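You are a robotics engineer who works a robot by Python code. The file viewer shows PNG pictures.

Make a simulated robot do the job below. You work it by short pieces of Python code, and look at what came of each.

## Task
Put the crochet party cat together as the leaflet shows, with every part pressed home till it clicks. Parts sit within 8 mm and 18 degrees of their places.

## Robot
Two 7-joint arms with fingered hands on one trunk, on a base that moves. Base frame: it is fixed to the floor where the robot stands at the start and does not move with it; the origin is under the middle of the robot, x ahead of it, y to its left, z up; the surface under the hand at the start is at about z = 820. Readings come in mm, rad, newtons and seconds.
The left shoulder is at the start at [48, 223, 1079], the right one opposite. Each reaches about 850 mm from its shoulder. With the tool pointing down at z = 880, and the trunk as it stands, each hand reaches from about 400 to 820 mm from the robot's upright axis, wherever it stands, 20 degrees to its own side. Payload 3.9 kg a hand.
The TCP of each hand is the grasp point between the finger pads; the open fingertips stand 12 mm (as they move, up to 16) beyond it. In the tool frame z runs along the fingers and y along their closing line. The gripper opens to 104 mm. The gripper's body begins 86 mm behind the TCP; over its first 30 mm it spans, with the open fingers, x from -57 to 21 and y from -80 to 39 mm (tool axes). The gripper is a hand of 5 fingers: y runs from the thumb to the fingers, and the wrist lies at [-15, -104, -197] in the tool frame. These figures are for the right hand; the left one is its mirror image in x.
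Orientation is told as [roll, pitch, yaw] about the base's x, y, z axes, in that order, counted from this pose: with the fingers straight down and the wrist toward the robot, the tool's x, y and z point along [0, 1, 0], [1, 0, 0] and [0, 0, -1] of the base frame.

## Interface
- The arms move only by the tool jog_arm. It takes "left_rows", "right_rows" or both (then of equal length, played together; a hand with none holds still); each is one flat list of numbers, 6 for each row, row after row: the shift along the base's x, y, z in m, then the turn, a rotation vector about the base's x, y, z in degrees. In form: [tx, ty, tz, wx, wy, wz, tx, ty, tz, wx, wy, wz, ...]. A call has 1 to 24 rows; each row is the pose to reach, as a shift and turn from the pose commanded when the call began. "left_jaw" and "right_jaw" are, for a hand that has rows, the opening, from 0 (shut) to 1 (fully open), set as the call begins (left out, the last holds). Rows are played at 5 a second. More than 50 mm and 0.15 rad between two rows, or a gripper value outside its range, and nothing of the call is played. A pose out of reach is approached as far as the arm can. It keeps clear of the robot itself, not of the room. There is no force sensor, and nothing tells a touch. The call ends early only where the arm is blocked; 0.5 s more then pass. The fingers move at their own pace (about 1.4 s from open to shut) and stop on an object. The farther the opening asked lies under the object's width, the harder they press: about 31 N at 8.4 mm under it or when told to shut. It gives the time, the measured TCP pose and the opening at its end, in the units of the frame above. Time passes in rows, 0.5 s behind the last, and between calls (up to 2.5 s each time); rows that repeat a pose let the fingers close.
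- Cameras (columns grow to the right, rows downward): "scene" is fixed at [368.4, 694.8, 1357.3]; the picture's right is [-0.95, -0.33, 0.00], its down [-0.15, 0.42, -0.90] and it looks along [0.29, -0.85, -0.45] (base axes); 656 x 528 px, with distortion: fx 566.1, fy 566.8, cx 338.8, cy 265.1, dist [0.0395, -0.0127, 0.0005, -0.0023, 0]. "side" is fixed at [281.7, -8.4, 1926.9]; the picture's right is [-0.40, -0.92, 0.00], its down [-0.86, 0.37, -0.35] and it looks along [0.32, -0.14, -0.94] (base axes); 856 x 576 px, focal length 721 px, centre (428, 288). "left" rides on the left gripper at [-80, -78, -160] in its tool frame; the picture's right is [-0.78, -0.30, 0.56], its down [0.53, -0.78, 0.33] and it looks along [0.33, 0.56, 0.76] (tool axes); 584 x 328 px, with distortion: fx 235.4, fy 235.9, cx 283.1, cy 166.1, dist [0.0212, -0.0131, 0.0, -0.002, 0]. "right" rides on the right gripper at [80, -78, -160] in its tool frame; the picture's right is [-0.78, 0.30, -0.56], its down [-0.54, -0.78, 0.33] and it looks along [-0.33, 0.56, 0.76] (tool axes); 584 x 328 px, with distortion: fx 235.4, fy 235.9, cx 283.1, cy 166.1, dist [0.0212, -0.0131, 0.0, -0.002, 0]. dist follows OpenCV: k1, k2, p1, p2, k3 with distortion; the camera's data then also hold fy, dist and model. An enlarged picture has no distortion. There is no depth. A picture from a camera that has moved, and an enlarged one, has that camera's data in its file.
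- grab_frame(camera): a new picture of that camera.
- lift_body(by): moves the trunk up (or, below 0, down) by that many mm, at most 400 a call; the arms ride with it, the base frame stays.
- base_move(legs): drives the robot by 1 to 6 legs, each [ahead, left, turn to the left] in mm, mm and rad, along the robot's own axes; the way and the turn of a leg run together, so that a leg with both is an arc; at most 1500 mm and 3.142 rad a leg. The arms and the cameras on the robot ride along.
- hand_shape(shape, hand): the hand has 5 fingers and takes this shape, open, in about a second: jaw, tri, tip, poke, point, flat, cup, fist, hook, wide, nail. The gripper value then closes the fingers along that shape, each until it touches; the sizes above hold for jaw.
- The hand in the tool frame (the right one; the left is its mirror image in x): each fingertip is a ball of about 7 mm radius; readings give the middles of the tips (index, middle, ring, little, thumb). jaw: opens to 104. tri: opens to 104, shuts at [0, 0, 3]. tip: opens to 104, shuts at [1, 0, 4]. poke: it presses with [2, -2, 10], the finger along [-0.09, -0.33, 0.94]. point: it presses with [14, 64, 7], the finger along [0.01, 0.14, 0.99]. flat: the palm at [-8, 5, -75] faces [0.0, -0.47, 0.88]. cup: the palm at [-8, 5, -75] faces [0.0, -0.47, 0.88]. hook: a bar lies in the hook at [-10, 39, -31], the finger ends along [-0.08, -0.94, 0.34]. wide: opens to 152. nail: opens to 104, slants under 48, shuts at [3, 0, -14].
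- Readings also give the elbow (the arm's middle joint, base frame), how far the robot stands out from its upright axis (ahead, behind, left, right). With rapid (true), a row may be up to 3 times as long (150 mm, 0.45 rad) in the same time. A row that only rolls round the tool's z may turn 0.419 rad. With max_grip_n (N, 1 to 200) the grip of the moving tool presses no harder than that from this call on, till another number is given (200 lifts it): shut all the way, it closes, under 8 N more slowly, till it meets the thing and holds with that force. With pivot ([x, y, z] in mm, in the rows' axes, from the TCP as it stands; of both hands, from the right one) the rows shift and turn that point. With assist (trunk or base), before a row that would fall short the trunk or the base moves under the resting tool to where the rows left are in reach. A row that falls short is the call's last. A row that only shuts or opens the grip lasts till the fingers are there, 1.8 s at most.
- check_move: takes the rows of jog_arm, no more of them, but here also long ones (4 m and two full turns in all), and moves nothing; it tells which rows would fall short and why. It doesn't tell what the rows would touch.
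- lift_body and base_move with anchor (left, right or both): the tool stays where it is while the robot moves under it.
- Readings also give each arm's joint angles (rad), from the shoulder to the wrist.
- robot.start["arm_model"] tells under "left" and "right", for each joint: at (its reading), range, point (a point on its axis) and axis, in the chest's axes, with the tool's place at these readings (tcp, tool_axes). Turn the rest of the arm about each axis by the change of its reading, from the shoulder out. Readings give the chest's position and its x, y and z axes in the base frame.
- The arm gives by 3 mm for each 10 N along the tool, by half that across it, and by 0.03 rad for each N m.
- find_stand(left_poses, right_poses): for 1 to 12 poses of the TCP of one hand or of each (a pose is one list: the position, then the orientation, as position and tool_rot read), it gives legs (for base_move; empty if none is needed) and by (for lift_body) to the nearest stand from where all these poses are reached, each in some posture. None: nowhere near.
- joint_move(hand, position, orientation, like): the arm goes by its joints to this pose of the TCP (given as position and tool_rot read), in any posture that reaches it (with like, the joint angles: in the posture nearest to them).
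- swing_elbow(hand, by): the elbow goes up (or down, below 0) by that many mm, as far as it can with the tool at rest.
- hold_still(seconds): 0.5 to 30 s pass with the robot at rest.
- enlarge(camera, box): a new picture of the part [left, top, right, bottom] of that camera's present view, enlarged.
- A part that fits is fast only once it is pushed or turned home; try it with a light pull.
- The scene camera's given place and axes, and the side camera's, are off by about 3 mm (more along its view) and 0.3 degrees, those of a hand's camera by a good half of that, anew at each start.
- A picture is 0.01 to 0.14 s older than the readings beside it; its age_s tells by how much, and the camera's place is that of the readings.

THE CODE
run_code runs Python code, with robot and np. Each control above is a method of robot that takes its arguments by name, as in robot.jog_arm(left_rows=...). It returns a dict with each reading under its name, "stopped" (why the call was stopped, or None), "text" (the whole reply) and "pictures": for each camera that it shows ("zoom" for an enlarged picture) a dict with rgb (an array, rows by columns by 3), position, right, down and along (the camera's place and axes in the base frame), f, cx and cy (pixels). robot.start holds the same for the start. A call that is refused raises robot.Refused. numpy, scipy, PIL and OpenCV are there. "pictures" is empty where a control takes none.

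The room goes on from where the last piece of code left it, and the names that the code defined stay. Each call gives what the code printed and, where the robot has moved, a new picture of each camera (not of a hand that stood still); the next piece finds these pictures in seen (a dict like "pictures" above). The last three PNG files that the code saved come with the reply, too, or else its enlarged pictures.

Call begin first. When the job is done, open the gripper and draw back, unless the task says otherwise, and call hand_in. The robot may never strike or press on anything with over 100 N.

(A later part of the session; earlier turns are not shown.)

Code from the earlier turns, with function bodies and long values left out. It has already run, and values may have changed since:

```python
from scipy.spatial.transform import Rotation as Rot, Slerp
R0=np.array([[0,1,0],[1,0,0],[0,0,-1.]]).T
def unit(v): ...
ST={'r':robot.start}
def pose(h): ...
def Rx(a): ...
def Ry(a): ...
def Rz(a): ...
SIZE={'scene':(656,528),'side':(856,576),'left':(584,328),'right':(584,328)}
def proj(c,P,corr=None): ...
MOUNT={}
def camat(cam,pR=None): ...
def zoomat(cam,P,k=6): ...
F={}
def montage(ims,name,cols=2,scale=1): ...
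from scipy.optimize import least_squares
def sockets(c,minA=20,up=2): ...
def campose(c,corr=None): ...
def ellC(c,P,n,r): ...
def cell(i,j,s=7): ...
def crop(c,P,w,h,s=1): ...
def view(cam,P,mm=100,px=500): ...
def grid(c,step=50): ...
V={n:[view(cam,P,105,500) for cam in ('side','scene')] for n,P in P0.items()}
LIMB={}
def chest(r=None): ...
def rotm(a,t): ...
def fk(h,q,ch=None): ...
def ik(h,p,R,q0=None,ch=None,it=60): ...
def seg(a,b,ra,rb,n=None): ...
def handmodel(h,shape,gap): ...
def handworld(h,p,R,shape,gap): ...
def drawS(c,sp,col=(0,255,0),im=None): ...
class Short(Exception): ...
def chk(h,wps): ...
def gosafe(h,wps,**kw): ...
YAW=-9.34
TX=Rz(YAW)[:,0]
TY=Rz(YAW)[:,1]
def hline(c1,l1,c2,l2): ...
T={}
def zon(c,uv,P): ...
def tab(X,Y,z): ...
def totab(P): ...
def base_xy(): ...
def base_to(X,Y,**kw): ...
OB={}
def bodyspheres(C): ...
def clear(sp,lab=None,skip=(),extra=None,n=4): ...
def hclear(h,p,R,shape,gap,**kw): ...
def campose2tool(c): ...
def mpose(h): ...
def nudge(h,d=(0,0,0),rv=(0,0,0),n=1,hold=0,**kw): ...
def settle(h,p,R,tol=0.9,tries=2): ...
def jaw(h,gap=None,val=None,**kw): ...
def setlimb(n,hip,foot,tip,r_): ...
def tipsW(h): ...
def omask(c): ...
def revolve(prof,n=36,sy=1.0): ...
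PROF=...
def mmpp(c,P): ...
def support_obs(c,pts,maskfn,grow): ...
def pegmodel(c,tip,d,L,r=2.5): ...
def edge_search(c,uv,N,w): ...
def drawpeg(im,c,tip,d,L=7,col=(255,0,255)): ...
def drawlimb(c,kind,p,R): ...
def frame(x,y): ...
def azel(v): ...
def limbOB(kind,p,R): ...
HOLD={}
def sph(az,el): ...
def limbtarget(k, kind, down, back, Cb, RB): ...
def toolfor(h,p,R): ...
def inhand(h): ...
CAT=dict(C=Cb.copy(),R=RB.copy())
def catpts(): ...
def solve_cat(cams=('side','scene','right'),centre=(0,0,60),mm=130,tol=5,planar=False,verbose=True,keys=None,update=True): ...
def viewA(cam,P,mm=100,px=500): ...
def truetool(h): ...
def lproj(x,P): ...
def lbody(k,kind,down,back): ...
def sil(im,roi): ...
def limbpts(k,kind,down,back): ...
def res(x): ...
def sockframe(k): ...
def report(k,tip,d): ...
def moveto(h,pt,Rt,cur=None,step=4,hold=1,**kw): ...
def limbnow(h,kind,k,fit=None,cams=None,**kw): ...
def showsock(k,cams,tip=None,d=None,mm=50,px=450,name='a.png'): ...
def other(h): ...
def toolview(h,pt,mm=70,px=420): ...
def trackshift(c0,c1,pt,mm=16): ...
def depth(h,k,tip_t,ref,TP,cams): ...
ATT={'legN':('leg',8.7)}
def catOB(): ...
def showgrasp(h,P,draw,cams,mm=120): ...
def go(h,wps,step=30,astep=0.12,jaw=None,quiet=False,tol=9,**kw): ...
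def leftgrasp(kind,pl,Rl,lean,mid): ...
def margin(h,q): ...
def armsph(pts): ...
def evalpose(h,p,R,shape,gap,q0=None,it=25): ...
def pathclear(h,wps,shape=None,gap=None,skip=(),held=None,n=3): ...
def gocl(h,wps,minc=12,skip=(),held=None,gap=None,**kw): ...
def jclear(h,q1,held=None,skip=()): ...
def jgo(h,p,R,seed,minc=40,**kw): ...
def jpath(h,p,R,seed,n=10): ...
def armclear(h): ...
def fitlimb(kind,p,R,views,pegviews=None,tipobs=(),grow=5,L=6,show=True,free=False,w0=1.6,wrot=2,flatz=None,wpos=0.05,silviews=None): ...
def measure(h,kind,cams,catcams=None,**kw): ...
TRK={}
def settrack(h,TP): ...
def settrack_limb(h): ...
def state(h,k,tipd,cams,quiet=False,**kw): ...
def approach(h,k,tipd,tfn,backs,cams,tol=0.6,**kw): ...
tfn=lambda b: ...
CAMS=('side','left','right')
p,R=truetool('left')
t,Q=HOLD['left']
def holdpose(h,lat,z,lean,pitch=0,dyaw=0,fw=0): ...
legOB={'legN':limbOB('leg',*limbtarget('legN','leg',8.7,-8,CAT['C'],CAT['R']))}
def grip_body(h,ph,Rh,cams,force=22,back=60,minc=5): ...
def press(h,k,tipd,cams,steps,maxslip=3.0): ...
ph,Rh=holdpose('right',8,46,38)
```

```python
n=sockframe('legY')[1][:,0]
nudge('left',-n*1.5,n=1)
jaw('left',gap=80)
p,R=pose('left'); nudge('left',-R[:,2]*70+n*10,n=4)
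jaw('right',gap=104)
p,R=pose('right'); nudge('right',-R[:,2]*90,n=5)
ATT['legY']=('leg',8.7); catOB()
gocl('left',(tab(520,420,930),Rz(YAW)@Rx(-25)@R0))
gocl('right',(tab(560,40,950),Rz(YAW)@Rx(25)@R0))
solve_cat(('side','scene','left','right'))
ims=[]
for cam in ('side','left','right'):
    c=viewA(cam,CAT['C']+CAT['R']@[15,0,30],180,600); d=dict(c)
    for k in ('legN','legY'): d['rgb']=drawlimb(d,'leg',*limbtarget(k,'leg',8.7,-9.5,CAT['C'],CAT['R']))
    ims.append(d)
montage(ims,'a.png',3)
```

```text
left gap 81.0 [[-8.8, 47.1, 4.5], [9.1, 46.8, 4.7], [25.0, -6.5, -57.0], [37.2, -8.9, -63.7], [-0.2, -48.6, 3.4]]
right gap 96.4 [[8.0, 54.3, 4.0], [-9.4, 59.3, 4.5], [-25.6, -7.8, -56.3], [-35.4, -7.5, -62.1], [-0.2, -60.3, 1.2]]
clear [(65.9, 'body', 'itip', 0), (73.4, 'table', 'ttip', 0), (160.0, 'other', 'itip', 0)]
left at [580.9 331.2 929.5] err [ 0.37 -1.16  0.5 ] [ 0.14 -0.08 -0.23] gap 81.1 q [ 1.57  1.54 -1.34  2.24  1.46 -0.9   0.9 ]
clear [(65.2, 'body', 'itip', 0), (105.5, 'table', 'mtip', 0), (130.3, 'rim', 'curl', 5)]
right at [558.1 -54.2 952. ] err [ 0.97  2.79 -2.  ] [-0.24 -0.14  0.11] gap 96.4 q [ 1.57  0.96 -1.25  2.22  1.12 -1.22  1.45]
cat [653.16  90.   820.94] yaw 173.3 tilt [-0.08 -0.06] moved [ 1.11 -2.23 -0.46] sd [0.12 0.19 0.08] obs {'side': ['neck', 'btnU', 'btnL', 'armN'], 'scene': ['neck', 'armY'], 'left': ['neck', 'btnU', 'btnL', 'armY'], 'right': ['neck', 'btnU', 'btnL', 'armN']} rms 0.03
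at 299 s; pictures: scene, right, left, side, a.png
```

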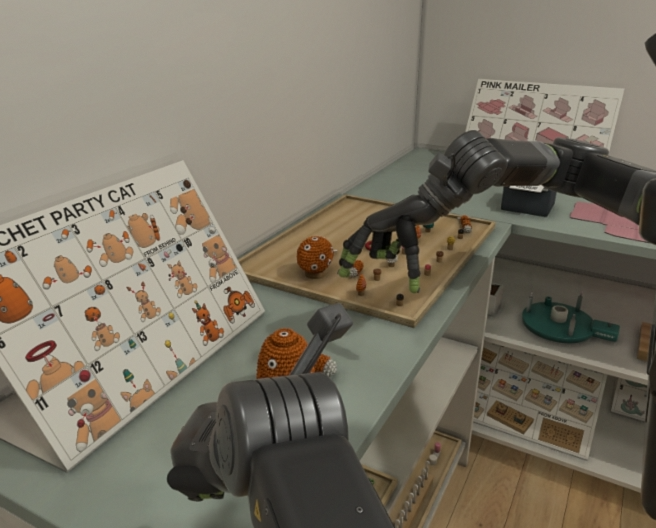

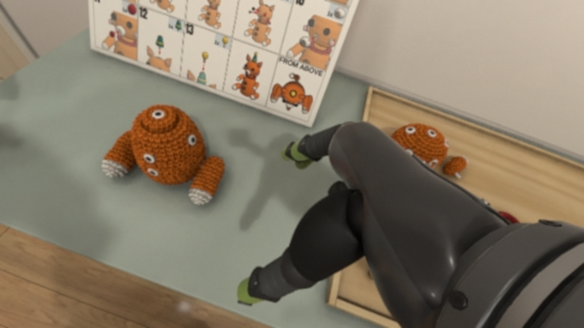

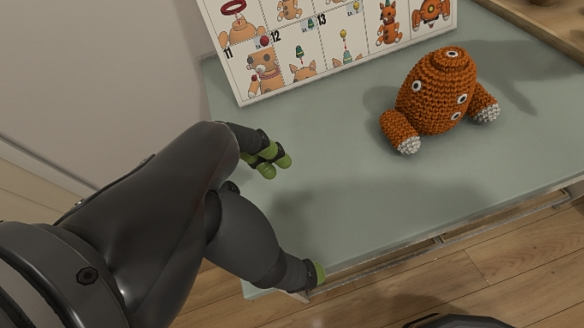

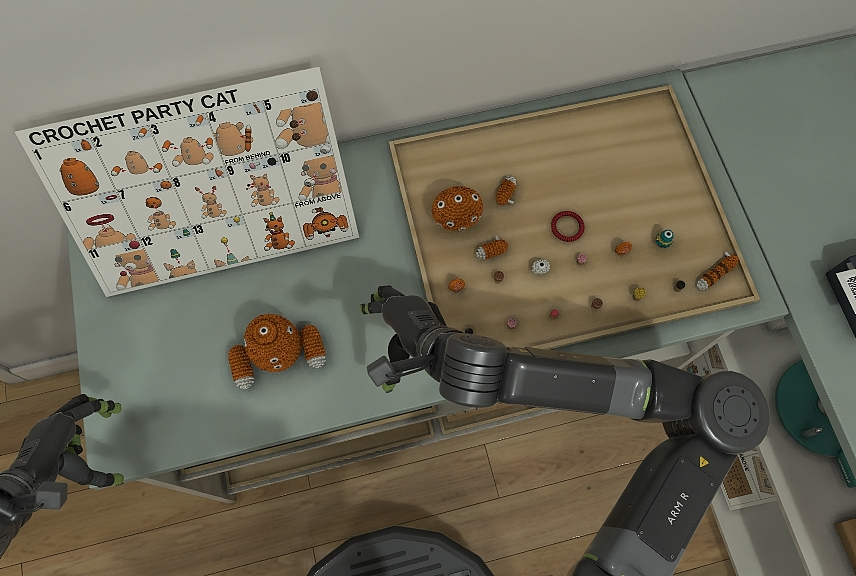

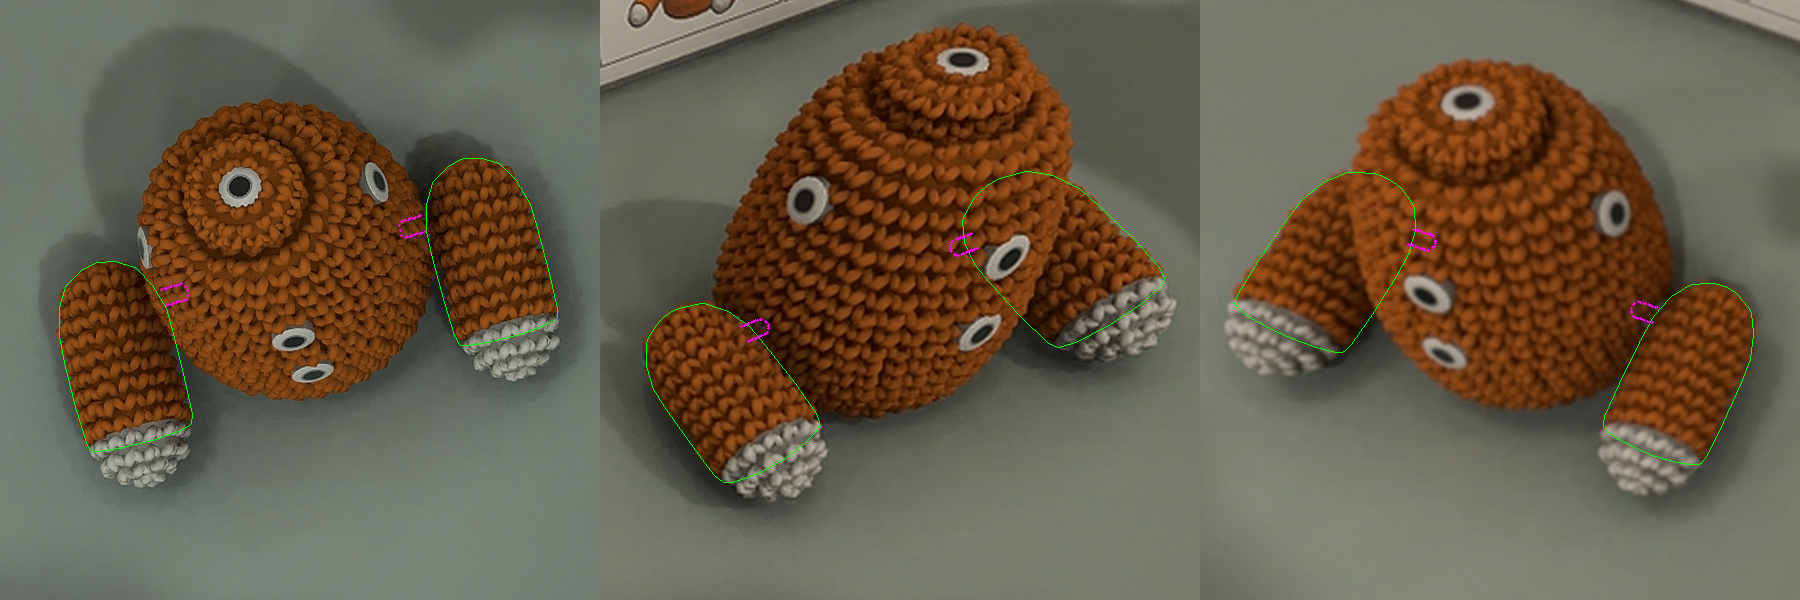

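```python
gocl('left',(tab(400,700,900),Rz(20)@R0))
gocl('right',(tab(560,-130,1000),Rz(YAW)@R0))
LP_={}
for n in ('armA','armB'):
    l=LIMB[n]; d=unit(l['foot']-l['hip']); Rl=frame(d,Rz(-90)@d); pl=l['tip']-Rl[:,1]*20
    cams=('side','scene','right')
    vv=[view(cam,pl+Rl[:,0]*15,85,400) for cam in cams]
    sil=[vv[0],vv[2]] if n=='armA' else vv
    pl,Rl=fitlimb('arm',pl,Rl,vv,wrot=20,flatz=838.7,L=4,silviews=sil,free=True,show=False)
    LP_[n]=(pl,Rl,vv); OB[n]=limbOB('arm',pl,Rl)
montage([drawlimb(c,'arm',*LP_[n][:2]) for n in LP_ for c in LP_[n][2]],'a.png',3)
```

```text
clear [(86.4, 'table', 'mtip', 3), (149.9, 'scenecam', 'arm', 15), (179.1, 'body', 'itip', 0)]
left at [507.9 624.5 900.7] err [ 0.4  1.3 -0.7] [ 0.15 -0.07 -0.05] gap 81.1 q [ 1.57  2.08 -1.42  2.15  1.25 -1.04  0.69]
clear [(108.0, 'earA', 'mtip', 4), (123.1, 'table', 'mtip', 0), (123.6, 'rim', 'mtip', 2)]
right at [ 532.4 -219.1  995.8] err [-0.92 -0.06  4.2 ] [-0.04  0.12 -0.29] gap 96.4 q [ 1.78  1.18 -1.25  2.13  1.29 -1.51  0.92]
profile [[-12.0, 1.0], [-11.0, 4.5], [-8.0, 8.3], [-3.0, 11.2], [3.0, 12.2], [10.0, 12.9], [20.0, 13.0], [28.0, 12.7], [32.0, 12.0]]
limb [ 744.27 -347.39  838.69] axis [-48.8  -0. ] peg [-138.8    0.5] tip [ 729.22 -360.56  838.85]
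profile [[-12.2, 1.0], [-11.2, 4.7], [-8.0, 8.4], [-3.0, 10.8], [3.0, 12.3], [10.0, 12.8], [20.0, 12.9], [28.0, 12.5], [32.0, 11.6]]
limb [ 665.11 -307.2   838.75] axis [87.7  0. ] peg [-2.3  0.2] tip [ 685.09 -308.01  838.81]
at 310 s; pictures: scene, right, left, side, a.png
```

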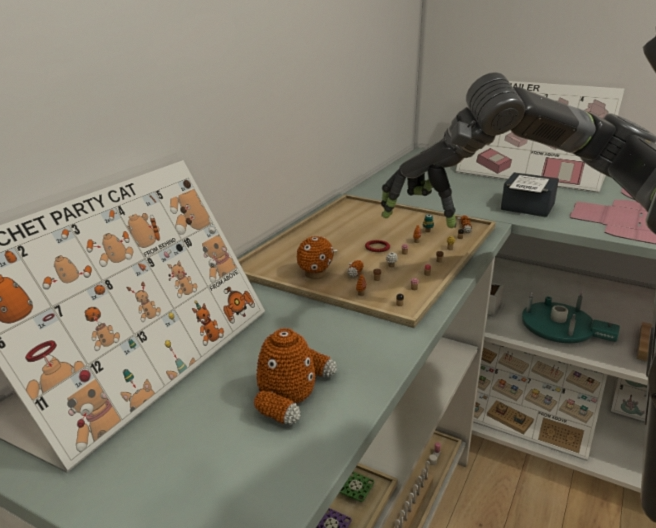

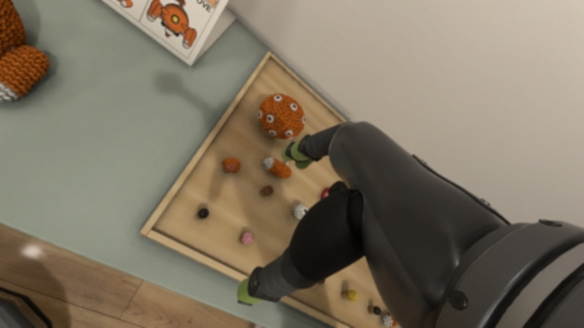

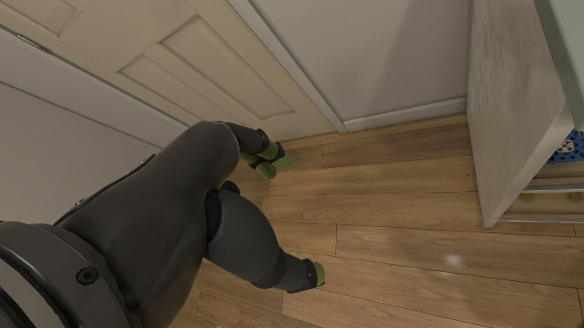

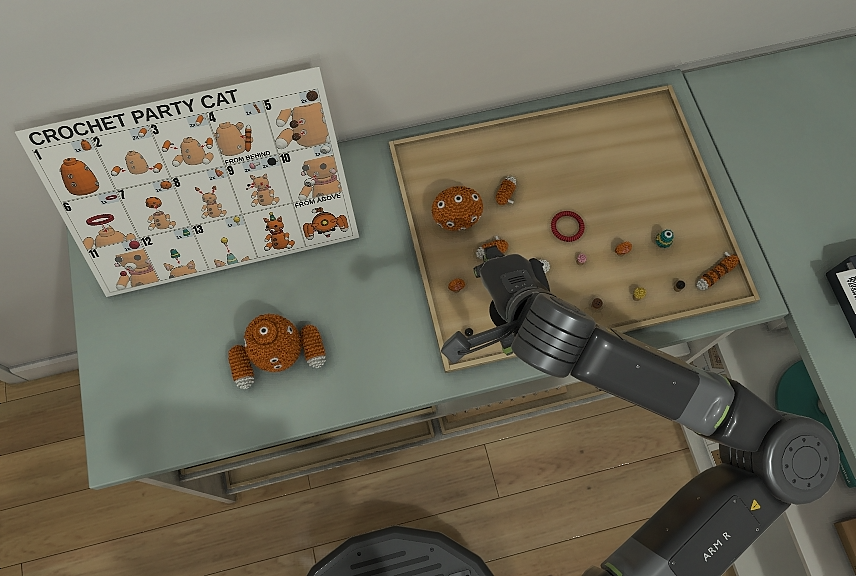

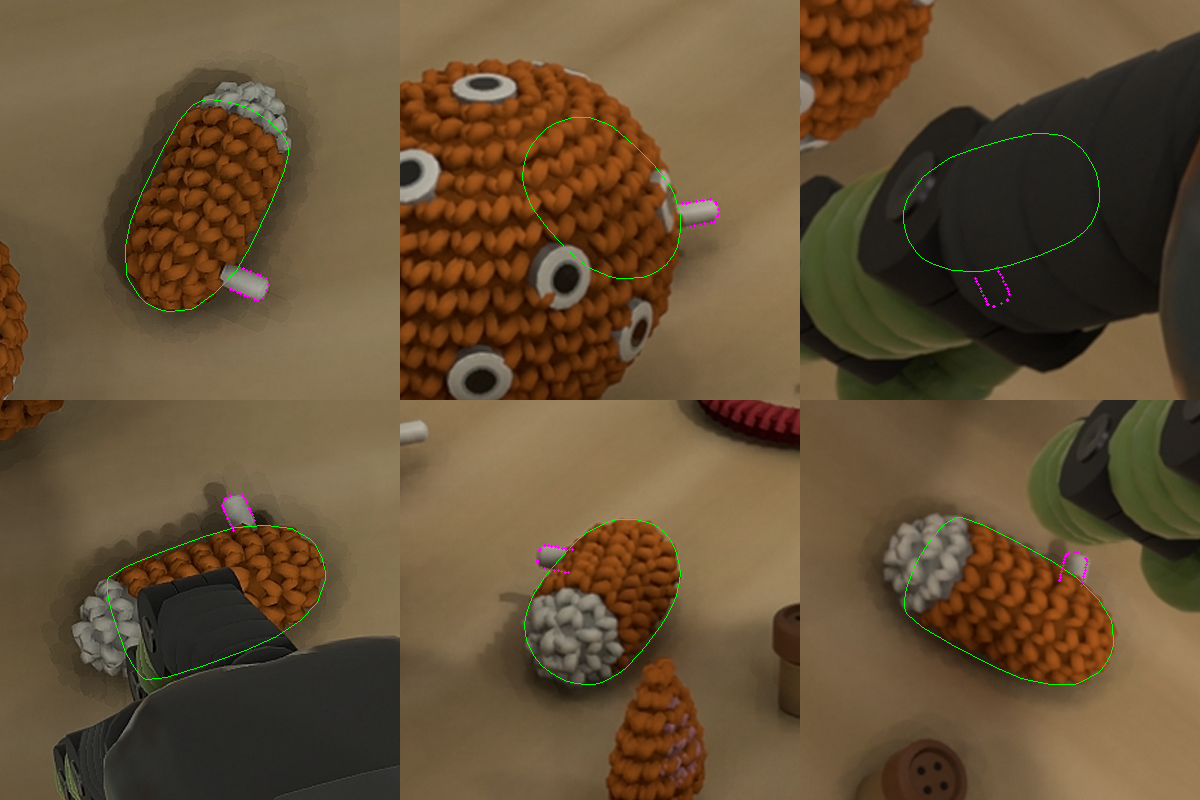

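```python
PROF['arm']=[(-12.2,1.0),(-11.2,4.7),(-8.0,8.4),(-3.0,10.9),(3.0,12.3),(10.0,12.8),(20.0,12.9),(27.0,12.8),(30.0,12.2)]
for n in ('armA','armB'):
    pl,Rl,_=LP_[n]; vv=V[n]
    pl,Rl=fitlimb('arm',pl,Rl,vv,wrot=3,flatz=838.7,L=7 if n=='armA' else 4.5,silviews=vv[:1] if n=='armA' else vv,show=False)
    LP_[n]=(pl,Rl,vv); OB[n]=limbOB('arm',pl,Rl)
montage([drawlimb(LP_[n][2][0],'arm',*LP_[n][:2]) for n in LP_],'a.png',2)
def rightgrasp(pl,Rl,lean,mid,dep=5.8):
    zt=np.cos(np.radians(lean))*Rl[:,2]+np.sin(np.radians(lean))*Rl[:,1]; yt=-Rl[:,0]; R=np.c_[np.cross(yt,zt),yt,zt]
    return pl+Rl[:,0]*mid-zt*dep,R
pl,Rl,_=LP_['armB']
for lean in (15,25):
    pg,Rg=rightgrasp(pl,Rl,lean,15.3); print(lean,hclear('right',pg,Rg,'tri',72))
    for by in (-150,-50,50,140):
        (x,y),th=base_xy(); t_,R_=chest(); ch=(t_+TY*(by-y)+TX*(100-x),R_)
        q,e,ea,pts=ik('right',pg,Rg,[1.7,0.3,-1.5,1.6,1.0,-1.8,2.6],ch); print('  ',by,q,round(e+ea,2))
```

```text
limb [ 744.36 -347.46  838.71] axis [-49.2  -0. ] peg [-139.2    0.4] tip [ 729.23 -360.54  838.85]
limb [ 665.08 -306.93  838.76] axis [87.3  0. ] peg [-2.7  0.3] tip [ 685.06 -307.89  838.86]
15 [(3.2, 'tray', 'mtip'), (7.4, 'armB', 'ttip'), (10.2, 'table', 'mtip'), (19.3, 'btnA', 'curl')]
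   -150 [ 1.84 -0.07 -1.99  1.08  1.36 -1.69  2.66] 0.36
   -50 [ 1.83  0.24 -1.91  1.35  1.21 -1.71  2.65] 0.29
   50 [ 1.81  0.51 -1.89  1.49  1.1  -1.68  2.55] 0.1
   140 [ 1.79  0.72 -1.85  1.53  1.01 -1.61  2.41] 0.0
25 [(1.7, 'tray', 'mtip'), (7.4, 'armB', 'ttip'), (8.7, 'table', 'mtip'), (12.5, 'btnA', 'curl')]
   -150 [ 1.68  0.03 -1.73  1.25  0.96 -1.84  2.79] 1.0
   -50 [ 1.66  0.33 -1.7   1.5   0.89 -1.82  2.75] 0.75
   50 [ 1.63  0.6  -1.66  1.64  0.81 -1.76  2.63] 0.31
   140 [ 1.58  0.81 -1.59  1.68  0.74 -1.66  2.48] 0.04
at 310 s; pictures: a.png
```

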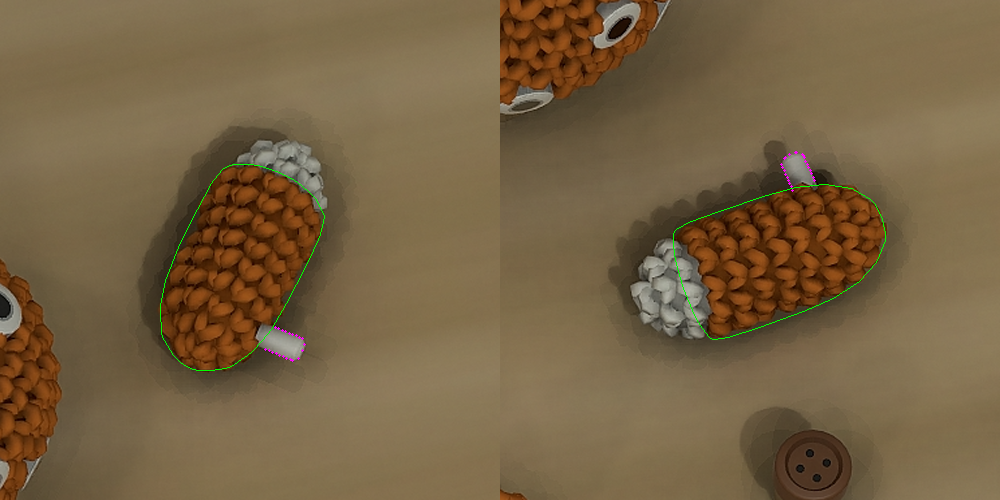

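```python
HEADK=['hat','earY','earN','eyeY','eyeN','muz','chkY','chkN']
chd=np.array([742.5,-262.1,871.])
LM={k:(F[k].copy(),unit(F[k]-chd)) for k in HEADK}
LM['muzTop']=(T['muz'],np.array([0,0,1.])); LM['hatTop']=(T['hat'],np.array([0,0,1.]))
def locate(h,verbose=True):
    cc=camat(h); o,Rc=campose(cc); W_,H_=SIZE[h]; obs=[]; groups=[]
    if 'hat' in LM: groups.append((chd,100))
    groups+=[(LM[k][0],40) for k in ('muzTop','hatTop') if k in LM]
    cs=[]
    for P,mm in groups:
        z=((P-o)@Rc)[2]
        if z<50: continue
        uv=proj(cc,P)
        if not(-20<uv[0]<W_+20 and -20<uv[1]<H_+20): continue
        c=zoomat(h,P,np.clip(H_/(mm*cc['f']/z),1.3,6)); det=sockets(c); cs.append(c)
        for k,(Q,n) in LM.items():
            if n@unit(o-Q)<0.25 or not det or np.linalg.norm(Q-P)>mm or ((Q-o)@Rc)[2]<30: continue
            uv=proj(c,Q); m=mmpp(c,Q); d=min(det,key=lambda d:np.linalg.norm(d[0]-uv))
            if np.linalg.norm(d[0]-uv)*m<3.5 and 2.3<d[1]*m<4.6: obs.append((c,Q,d[0],m,k))
    if not obs: ST['adj']={}; print('no landmarks'); return mpose(h)
    p1,R1=pose(h); p2,R2=campose2tool(cs[0]); o=np.array(cs[0]['position'])
    def res(x):
        a=x*np.array([1,1,1,1e-3,1e-3,1e-3]); r=[]
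        for c in cs: c['adj']=a
        for c,Q,uv,m,k in obs: r+=list((proj(c,Q)-uv)*m/0.15)
        pt=o+a[:3]+Rot.from_rotvec(a[3:]).apply(p2-o)
        return np.r_[r,x/np.array([.7,.7,.7,1.5,1.5,1.5]),(pt-p1)/0.7]
    s=least_squares(res,np.zeros(6),loss='soft_l1'); r=res(s.x)
    ST['adj']={h:(o,cs[0]['adj'])}
    if verbose: print('locate',[x[4] for x in obs],s.x[:3],'rms',(np.sqrt((r[:2*len(obs)]**2).mean())*0.15).round(2))
    return truetool(h)
def servo(h,p,R,loc,tol=0.6,tries=3,step=3):
    for i in range(tries+1):
        P,Q=loc(h); e=Q.T@(p-P)
        if np.linalg.norm(e)<tol or i==tries: break
        moveto(h,p,R,cur=(P,Q),step=step,hold=2)
    print('servo',h,'err(tool)',e); return P,Q
pg,Rg=rightgrasp(pl,Rl,24,15.3)
gocl('right',[(tab(660,-160,960),Rz(-50)@Rx(10)@R0),(pg+[0,0,70],Rg)],jaw=72/104)
gocl('right',(pg+[0,0,22],Rg),step=15,minc=5)
servo('right',pg+[0,0,22],Rg,locate,tol=1.0)
showgrasp('right',pl+Rl[:,0]*15+[0,0,10],lambda c:drawlimb(c,'arm',pl,Rl),('scene','right'),mm=100)
```

```text
clear [(42.6, 'head', 'ttip', 13), (48.2, 'earA', 'ttip', 12), (60.3, 'muz', 'mtip', 13)]
right at [ 663.9 -290.3  913.7] err [-0.47 -1.23  0.35] [-0.18 -0.51  0.07] gap 73.5 q [ 1.58  0.8  -1.37  1.66  0.75 -1.82  2.3 ]
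clear [(17.3, 'armB', 'ttip', 2), (23.9, 'tray', 'mtip', 2), (28.6, 'earA', 'ttip', 2)]
right at [ 661.1 -293.   865.8] err [2.33 1.47 0.25] [ 0.13 -0.01  0.07] gap 73.5 q [ 1.49  0.81 -1.39  1.67  0.68 -1.76  2.36]
locate ['hat', 'earY', 'earN', 'eyeY', 'eyeN', 'hatTop'] [-1.74 -0.17 -0.89] rms 0.04
locate ['hat', 'earY', 'earN', 'hatTop'] [-0.79  0.68  0.14] rms 0.03
locate ['hat', 'earY', 'earN', 'eyeY', 'hatTop'] [-0.5   0.89 -0.78] rms 0.03
locate ['hat', 'earY', 'earN', 'hatTop'] [-1.13  0.03 -0.25] rms 0.03
servo right err(tool) [-0.79  0.37 -1.18]
at 320 s; pictures: scene, right, side, a.png
```

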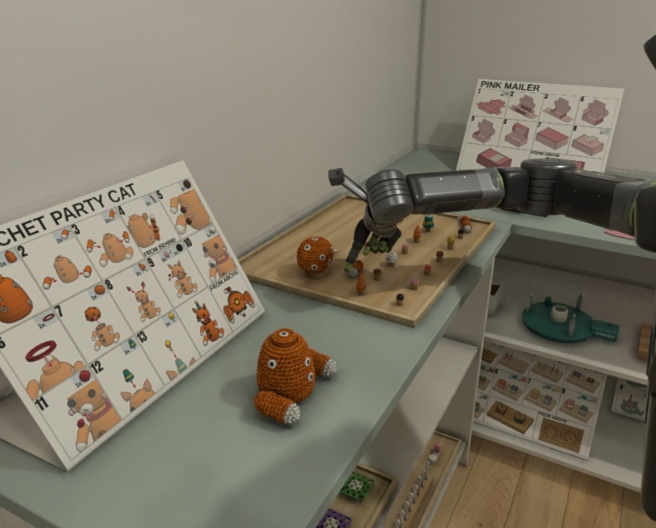

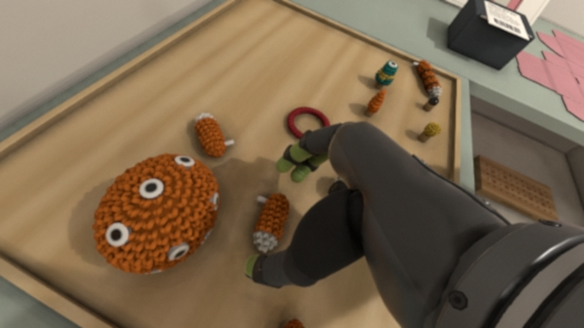

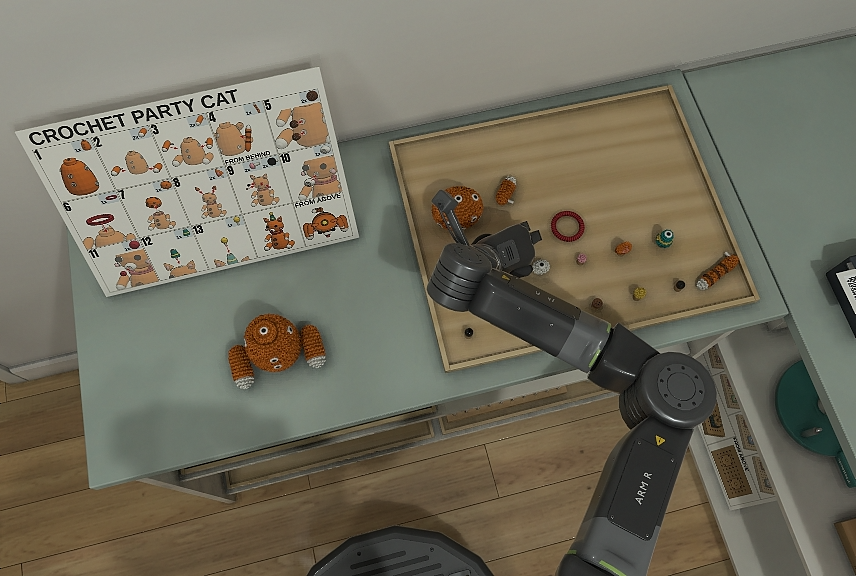

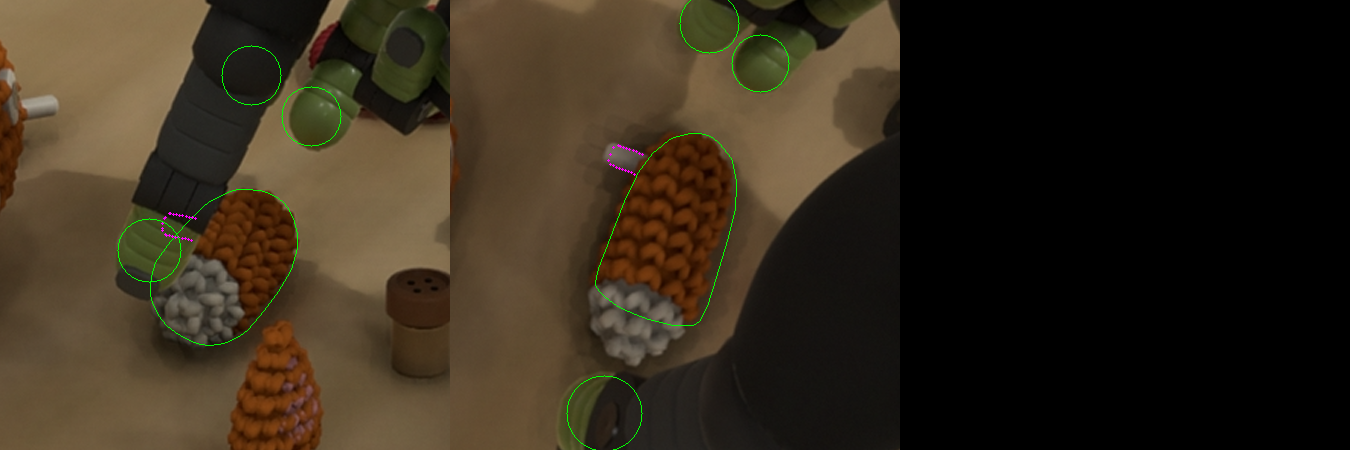

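```python
def servo(h,p,R,loc,tol=0.7,tries=3,step=3):
    for i in range(tries+1):
        P,Q=loc(h); e=Q.T@(p-P)
        if np.linalg.norm(e)<tol or i==tries: break
        g=1 if np.linalg.norm(e)>2.5 else 0.65
        moveto(h,P+(p-P)*g,R,cur=(P,Q),step=step,hold=2)
    print('servo',h,'err(tool)',e); return P,Q
loc=lambda h:locate(h,False)
moveto('right',pg+[0,0,2],Rg,step=4,hold=2)
P,Q=servo('right',pg,Rg,loc,tries=3)
HOLD['right']=(Q.T@(pl-P),Q.T@Rl)
jaw('right',val=0.3,max_grip_n=6)
nudge('right',[0,0,15],n=3)
jaw('right',val=0.27,max_grip_n=14)
nudge('right',[0,0,80],n=4); del OB['armB']
tfn=lambda b:limbtarget('armN','arm',28.4,b,CAT['C'],CAT['R'])
pt,Rt=toolfor('right',*tfn(45))
print(hclear('right',*toolfor('right',*tfn(-9.5)),'tri',48))
gocl('right',[(tab(620,-40,970),Rz(-45)@Rx(15)@R0),(pt,Rt)],step=25,astep=0.1)
measure('right','arm',('side','scene','right'),wrot=10);
```

```text
servo right err(tool) [0.13 0.28 0.09]
right gap 46.8 [[8.5, 30.4, 4.3], [-9.1, 28.9, 3.6], [-25.5, -6.9, -58.4], [-35.1, -7.9, -65.7], [1.9, -32.8, 2.5]]
right gap 44.8 [[9.8, 29.5, 4.1], [-9.0, 28.3, 5.0], [-25.7, -4.6, -65.2], [-37.1, -5.5, -70.1], [-0.2, -31.9, 2.1]]
[(5.8, 'body', 'itip'), (49.7, 'table', 'ttip'), (153.6, 'leaflet', 'mtip'), (180.0, 'rim', 'curl')]
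clear [(53.5, 'body', 'ttip', 16), (62.9, 'head', 'ttip', 0), (67.8, 'earA', 'ttip', 2)]
right at [621.7  -7.5 915.1] err [ 3.64  0.27 -1.82] [-0.11  0.01 -0.24] gap 44.4 q [ 1.6   0.68 -1.58  2.2   0.36 -1.29  1.48]
limb [638.49  -5.16 914.72] axis [-176.6  -23.3] peg [ 85.5 -17.7] tip [639.98  13.84 908.66]
hold [ 0.39 14.75  7.19] axis [ 0.01 -1.   -0.06] tip [19.07 14.55 14.33] change [3.34 2.72 0.72] [[9.8, 29.5, 4.1], [-9.0, 28.3, 5.0], [-25.7, -4.6, -65.2], [-37.1, -5.5, -70.1], [-0.2, -31.9, 2.1]]
at 332 s; pictures: scene, right, side, fit.png
```

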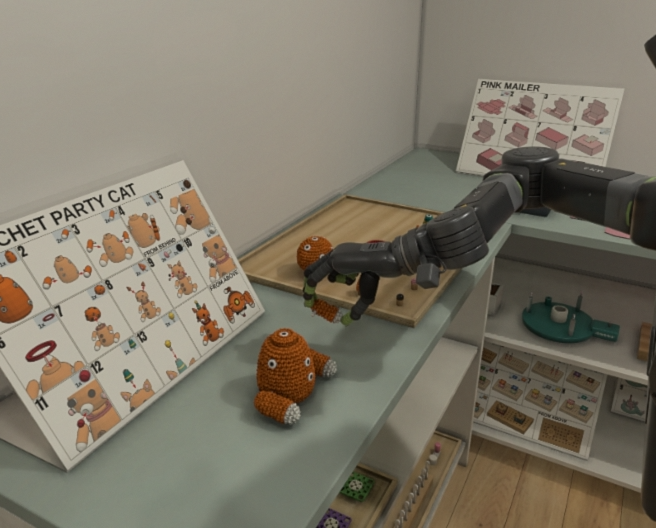

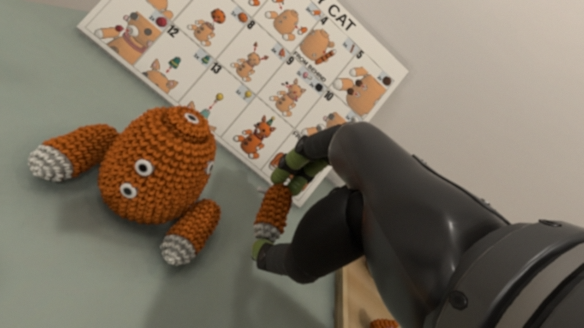

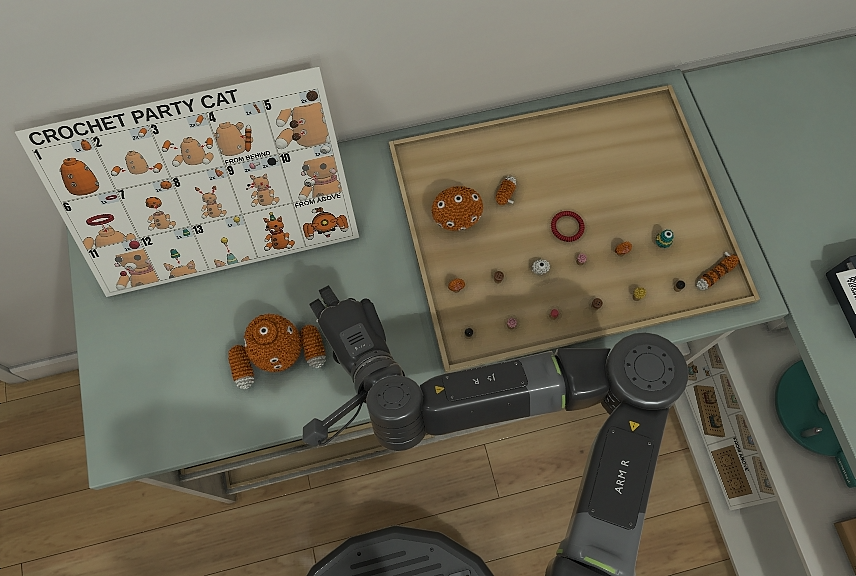

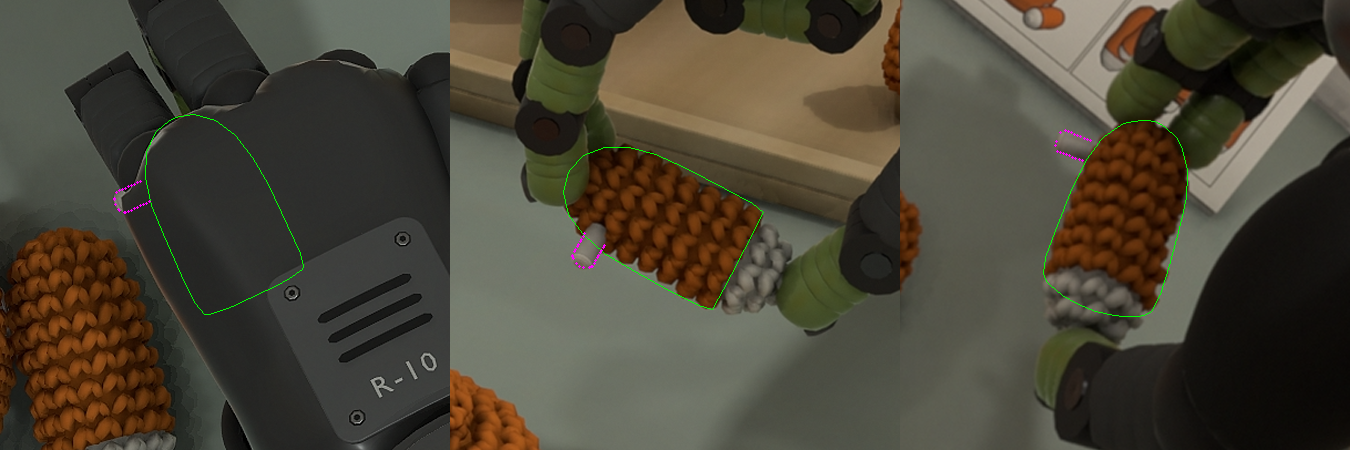

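```python
measure('right','arm',('scene','right'),catcams=('side','scene','right'),wrot=10,show=False)
def settrack_limb(h,mm=16,r_=12):
    t,Q=HOLD[h]; settrack(h,t+Q[:,0]*6+unit(MOUNT[h][0]-t)*r_); TRK[h]['mm']=mm
settrack_limb('right',14,9)
CAMS=('side','scene','right')
print(hclear('right',*toolfor('right',*tfn(-9.5)),'tri',48))
approach('right','armN',20,tfn,[20,3,-3,-5],CAMS)
def showheld(h,k,tipd,cams,**kw):
    p,R=truetool(h); t,Q=HOLD[h]; return showsock(k,cams,p+R@(t+Q[:,1]*tipd),R@Q[:,1],**kw)
showheld('right','armN',20,('scene','right'));
```

```text
limb [638.52  -5.26 914.64] axis [-177.3  -22.7] peg [ 84.8 -18.1] tip [640.23  13.68 908.43]
hold [ 0.28 14.75  7.28] axis [ 0.02 -1.   -0.07] tip [18.88 14.67 14.63] change [ 0.64 -0.66  0.62] [[9.8, 29.5, 4.1], [-9.0, 28.3, 5.0], [-25.7, -4.6, -65.2], [-37.1, -5.5, -70.1], [-0.2, -31.9, 2.1]]
[(6.5, 'body', 'itip'), (48.5, 'table', 'ttip'), (155.6, 'leaflet', 'mtip'), (181.6, 'rim', 'curl')]
armN out/side/up [19.69  1.09 -1.15] ang [-0.12  0.08] shift [-0.03  0.01 -0.02] (0.99) | cat moved [ 0.01 -0.04 -0.  ] z 821.0 yaw 173.3 tilt [-0.06  0.03]
armN out/side/up [2.78 0.16 0.49] ang [0.34 0.04] shift [-0.06  0.   -0.03] (0.97) | cat moved [-0.    0.15 -0.02] z 821.0 yaw 173.4 tilt [-0.05 -0.06]
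armN out/side/up [-1.74  0.13 -0.11] ang [-0.21 -0.  ] shift [-0.09 -0.01 -0.04] (0.96) | cat moved [-0.01 -0.1   0.02] z 821.0 yaw 173.3 tilt [-0.05 -0.  ]
armN out/side/up [-5.3   0.26 -0.44] ang [-0.45  0.05] shift [-0.51 -0.16 -0.11] (0.95) | cat moved [-0.13  0.08 -0.01] z 821.0 yaw 173.1 tilt [-0.04 -0.04]
at 339 s; pictures: scene, right, side, a.png
```

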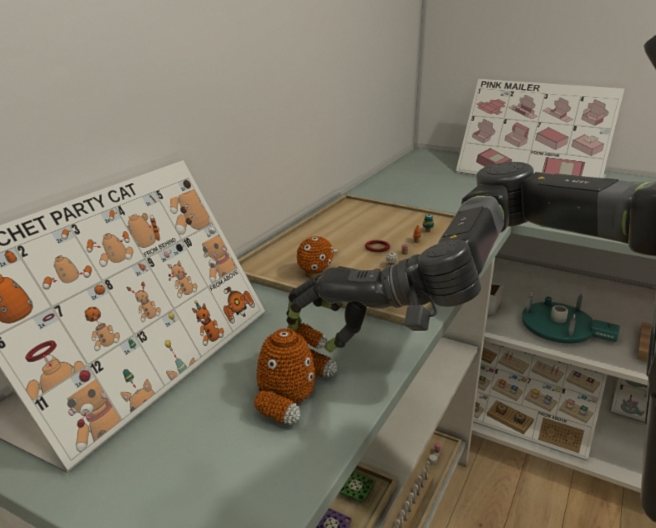

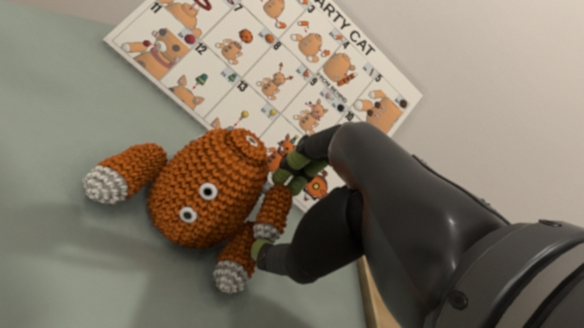

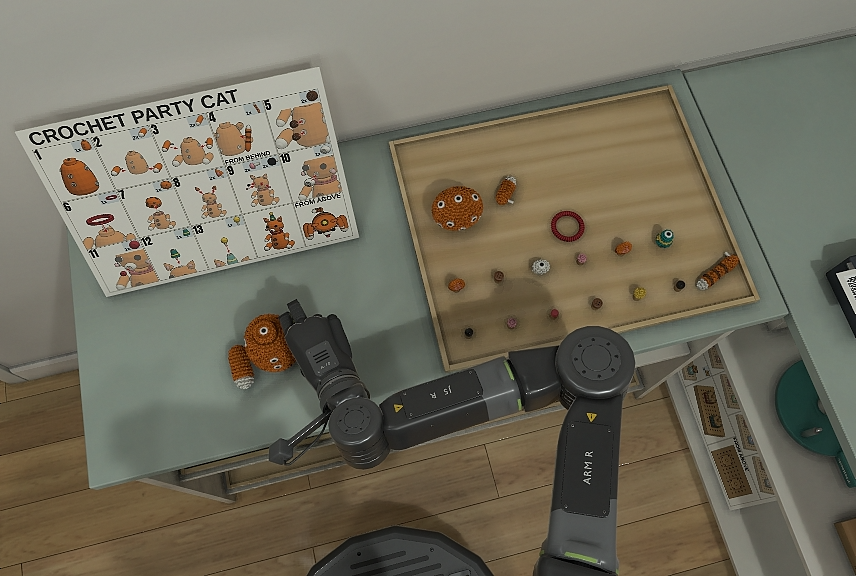

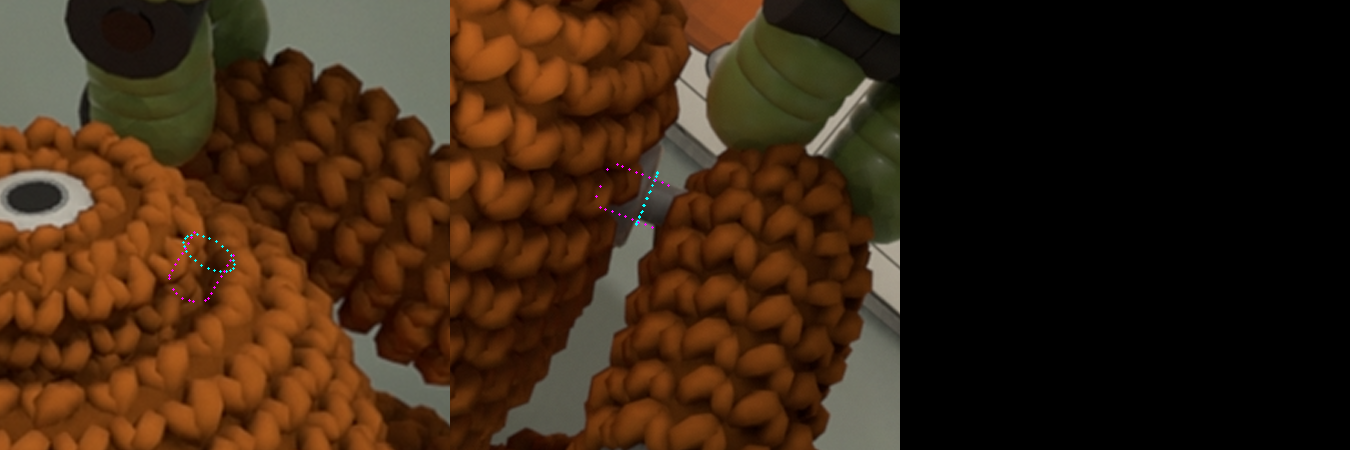

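```python
catOB()
ph,Rh=holdpose('left',8,48,42)
print(hclear('left',ph,Rh,'tri',104,extra={'other':other('left')}))
gocl('left',[(tab(520,480,960),Rz(YAW)@Rx(-25)@R0),(ph-Rh[:,2]*110,Rh)],jaw=1.0)
CAMS=('side','scene','right','left')
grip_body('left',ph,Rh,CAMS)
state('right','armN',20,CAMS)
press('right','armN',20,CAMS,[1.5,1.5,1.5,1.5,1.5,1.5]);
showheld('right','armN',20,('right',));
```

```text
[(8.6, 'body', 'curl'), (34.6, 'table', 'mtip'), (54.1, 'other', 'ttip'), (96.9, 'leaflet', 'mtip')]
clear [(75.9, 'body', 'itip', 24), (109.2, 'other', 'itip', 24), (116.3, 'table', 'mtip', 24)]
left at [661.6 173.7 954.5] err [ 1.41 -0.74 -1.54] [ 0.    0.06 -0.14] gap 96.4 q [ 1.6   1.06 -1.39  2.    1.27 -0.77  1.34]
clear [(38.4, 'body', 'itip', 2), (79.1, 'table', 'mtip', 2), (79.3, 'other', 'itip', 2)]
left at [661.5 138.3 915.8] err [-2.51  1.44  0.  ] [ 0.    0.06 -0.14] gap 96.4 q [ 1.51  0.97 -1.41  1.99  1.08 -0.74  1.47]
left gap 75.6 [[-9.4, 46.0, 3.4], [9.3, 45.0, 3.6], [24.9, -7.2, -59.5], [35.4, -7.3, -65.9], [1.1, -43.1, 2.8]]
left gap 69.2 [[-8.5, 44.9, 3.3], [8.9, 43.8, 4.0], [25.2, -5.9, -64.5], [36.1, -5.4, -70.0], [1.1, -42.0, 3.0]]
armN out/side/up [-6.42  0.09 -0.52] ang [-0.2  -0.24] shift [-0.17 -0.23  0.09] (0.96) | cat moved [ 0.76 -0.46  0.05] z 821.2 yaw 173.2 tilt [-0.09 -0.25]
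  1.5 armN out/side/up [-7.84  0.44 -0.62] ang [-0.25  0.08] shift [-0.43 -0.28  0.02] (0.96) | cat moved [-0.02 -0.37 -0.09] z 821.1 yaw 173.1 tilt [-0.03 -0.01]
  3.0 armN out/side/up [-7.9   0.45 -0.76] ang [ 0.21 -0.1 ] shift [-0.59 -0.36  0.01] (0.94) | cat moved [0.18 0.48 0.14] z 821.2 yaw 173.6 tilt [-0.07 -0.16]
  4.5 armN out/side/up [-8.12  0.84 -0.85] ang [0.18 0.4 ] shift [-1.01 -0.39 -0.16] (0.95) | cat moved [ 0.24 -0.08 -0.1 ] z 821.1 yaw 173.4 tilt [-0.02  0.31]
  6.0 armN out/side/up [-8.01  0.51 -0.73] ang [0.33 0.35] shift [-1.3  -0.41 -0.27] (0.94) | cat moved [0.09 0.13 0.67] z 821.8 yaw 173.4 tilt [-0.16  0.28]
  7.5 armN out/side/up [-7.75  0.69 -0.57] ang [1.06 0.12] shift [-1.89 -0.46 -0.49] (0.95) | cat moved [ 0.25  0.97 -0.66] z 821.1 yaw 174.0 tilt [ 0.01 -0.11]
  9.0 armN out/side/up [-7.65  0.67 -0.65] ang [1.29 0.12] shift [-2.09 -0.51 -0.54] (0.95) | cat moved [ 0.29  0.43 -0.07] z 821.1 yaw 174.1 tilt [-0.04 -0.08]
at 359 s; pictures: scene, right, left, side, a.png
```

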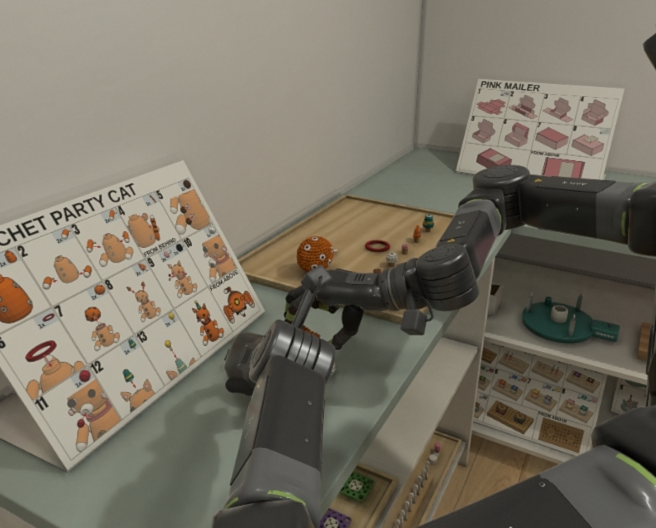

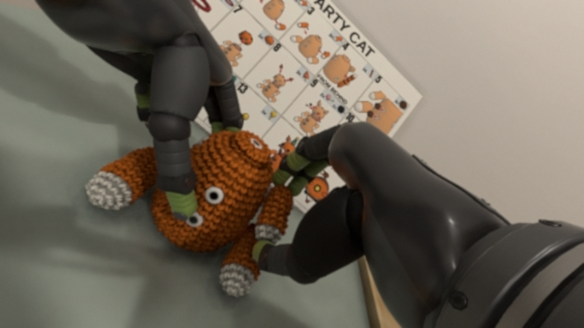

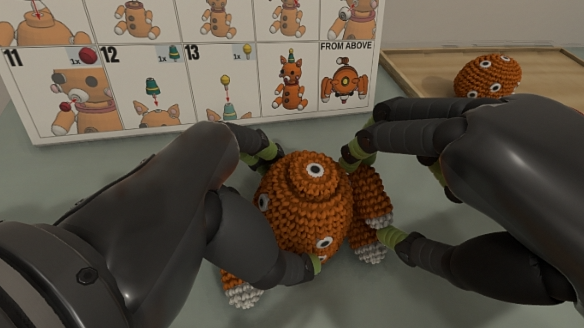

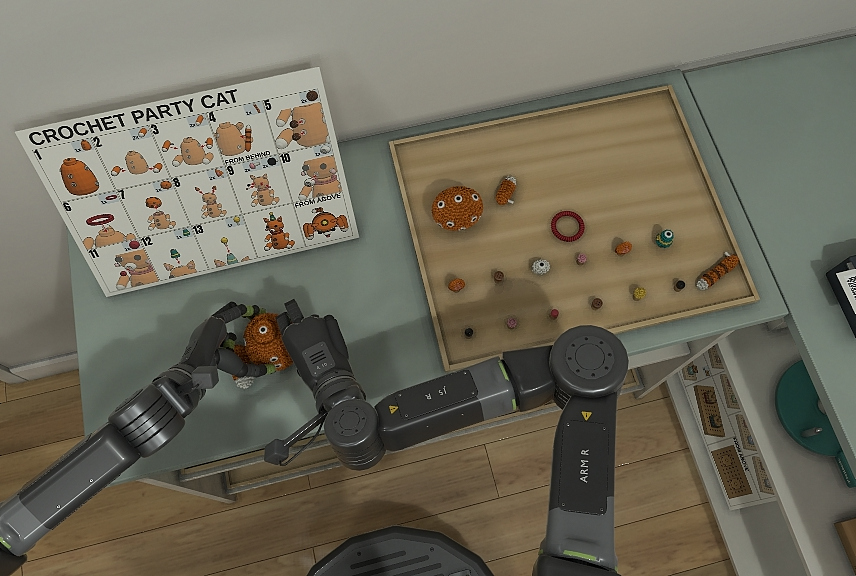

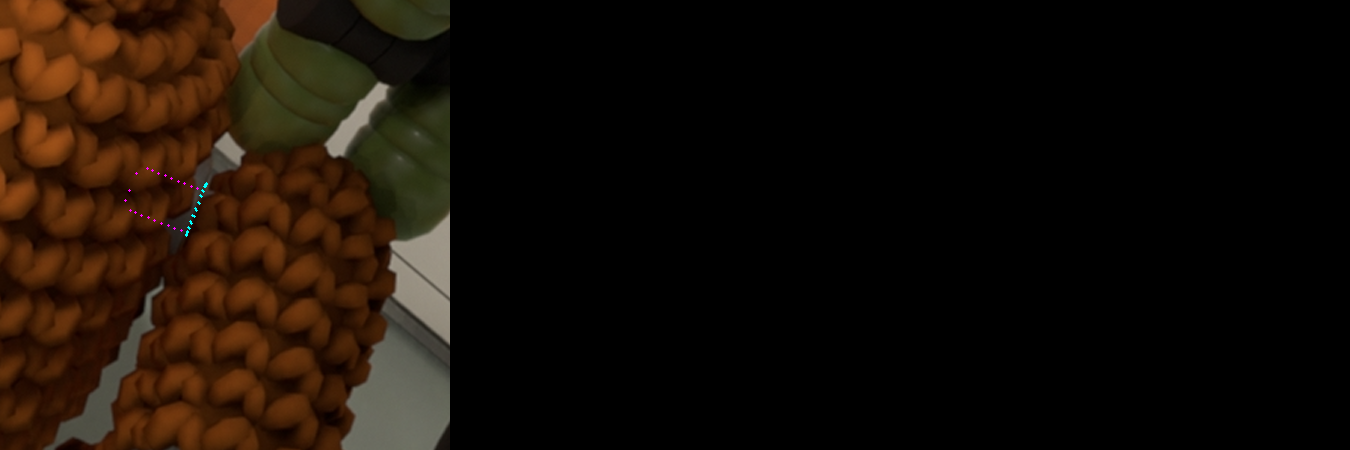

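```python
press('right','armN',20,CAMS,[-4.5,-3,-1.5,-1.5,-1.5,-1.5]);
showheld('right','armN',20,('right','left'));
```

```text
-4.5 armN out/side/up [-8.03  0.22 -0.42] ang [0.28 0.29] shift [-1.13 -0.25 -0.32] (0.94) | cat moved [ 0.04 -0.37  0.01] z 821.1 yaw 173.5 tilt [-0.06  0.04]
 -7.5 armN out/side/up [-7.95  0.07 -0.34] ang [ 0.19 -0.02] shift [-0.52 -0.17 -0.1 ] (0.93) | cat moved [-1.09 -1.19  0.23] z 821.3 yaw 173.7 tilt [-0.06 -0.3 ]
 -9.0 armN out/side/up [-7.81  0.07 -0.32] ang [ 0.52 -0.36] shift [-0.49 -0.13 -0.12] (0.93) | cat moved [-0.07  0.02 -0.01] z 821.3 yaw 174.0 tilt [-0.1  -0.63]
-10.5 armN out/side/up [-7.59  0.18 -0.36] ang [ 1.02 -0.69] shift [-0.39 -0.21 -0.01] (0.94) | cat moved [-0.36 -0.67  0.15] z 821.4 yaw 174.5 tilt [ 0.27 -0.88]
-12.0 armN out/side/up [-7.7   0.22 -0.32] ang [ 0.99 -0.49] shift [-0.2  -0.21  0.07] (0.95) | cat moved [-0.43 -1.71  0.22] z 821.7 yaw 174.5 tilt [ 0.53 -0.61]
-13.5 armN out/side/up [-7.62  0.25 -0.37] ang [ 1.12 -0.68] shift [-0.07 -0.18  0.1 ] (0.93) | cat moved [-0.15  0.21  0.31] z 822.0 yaw 174.7 tilt [ 0.52 -0.86]
at 362 s; pictures: scene, right, left, side, a.png
```

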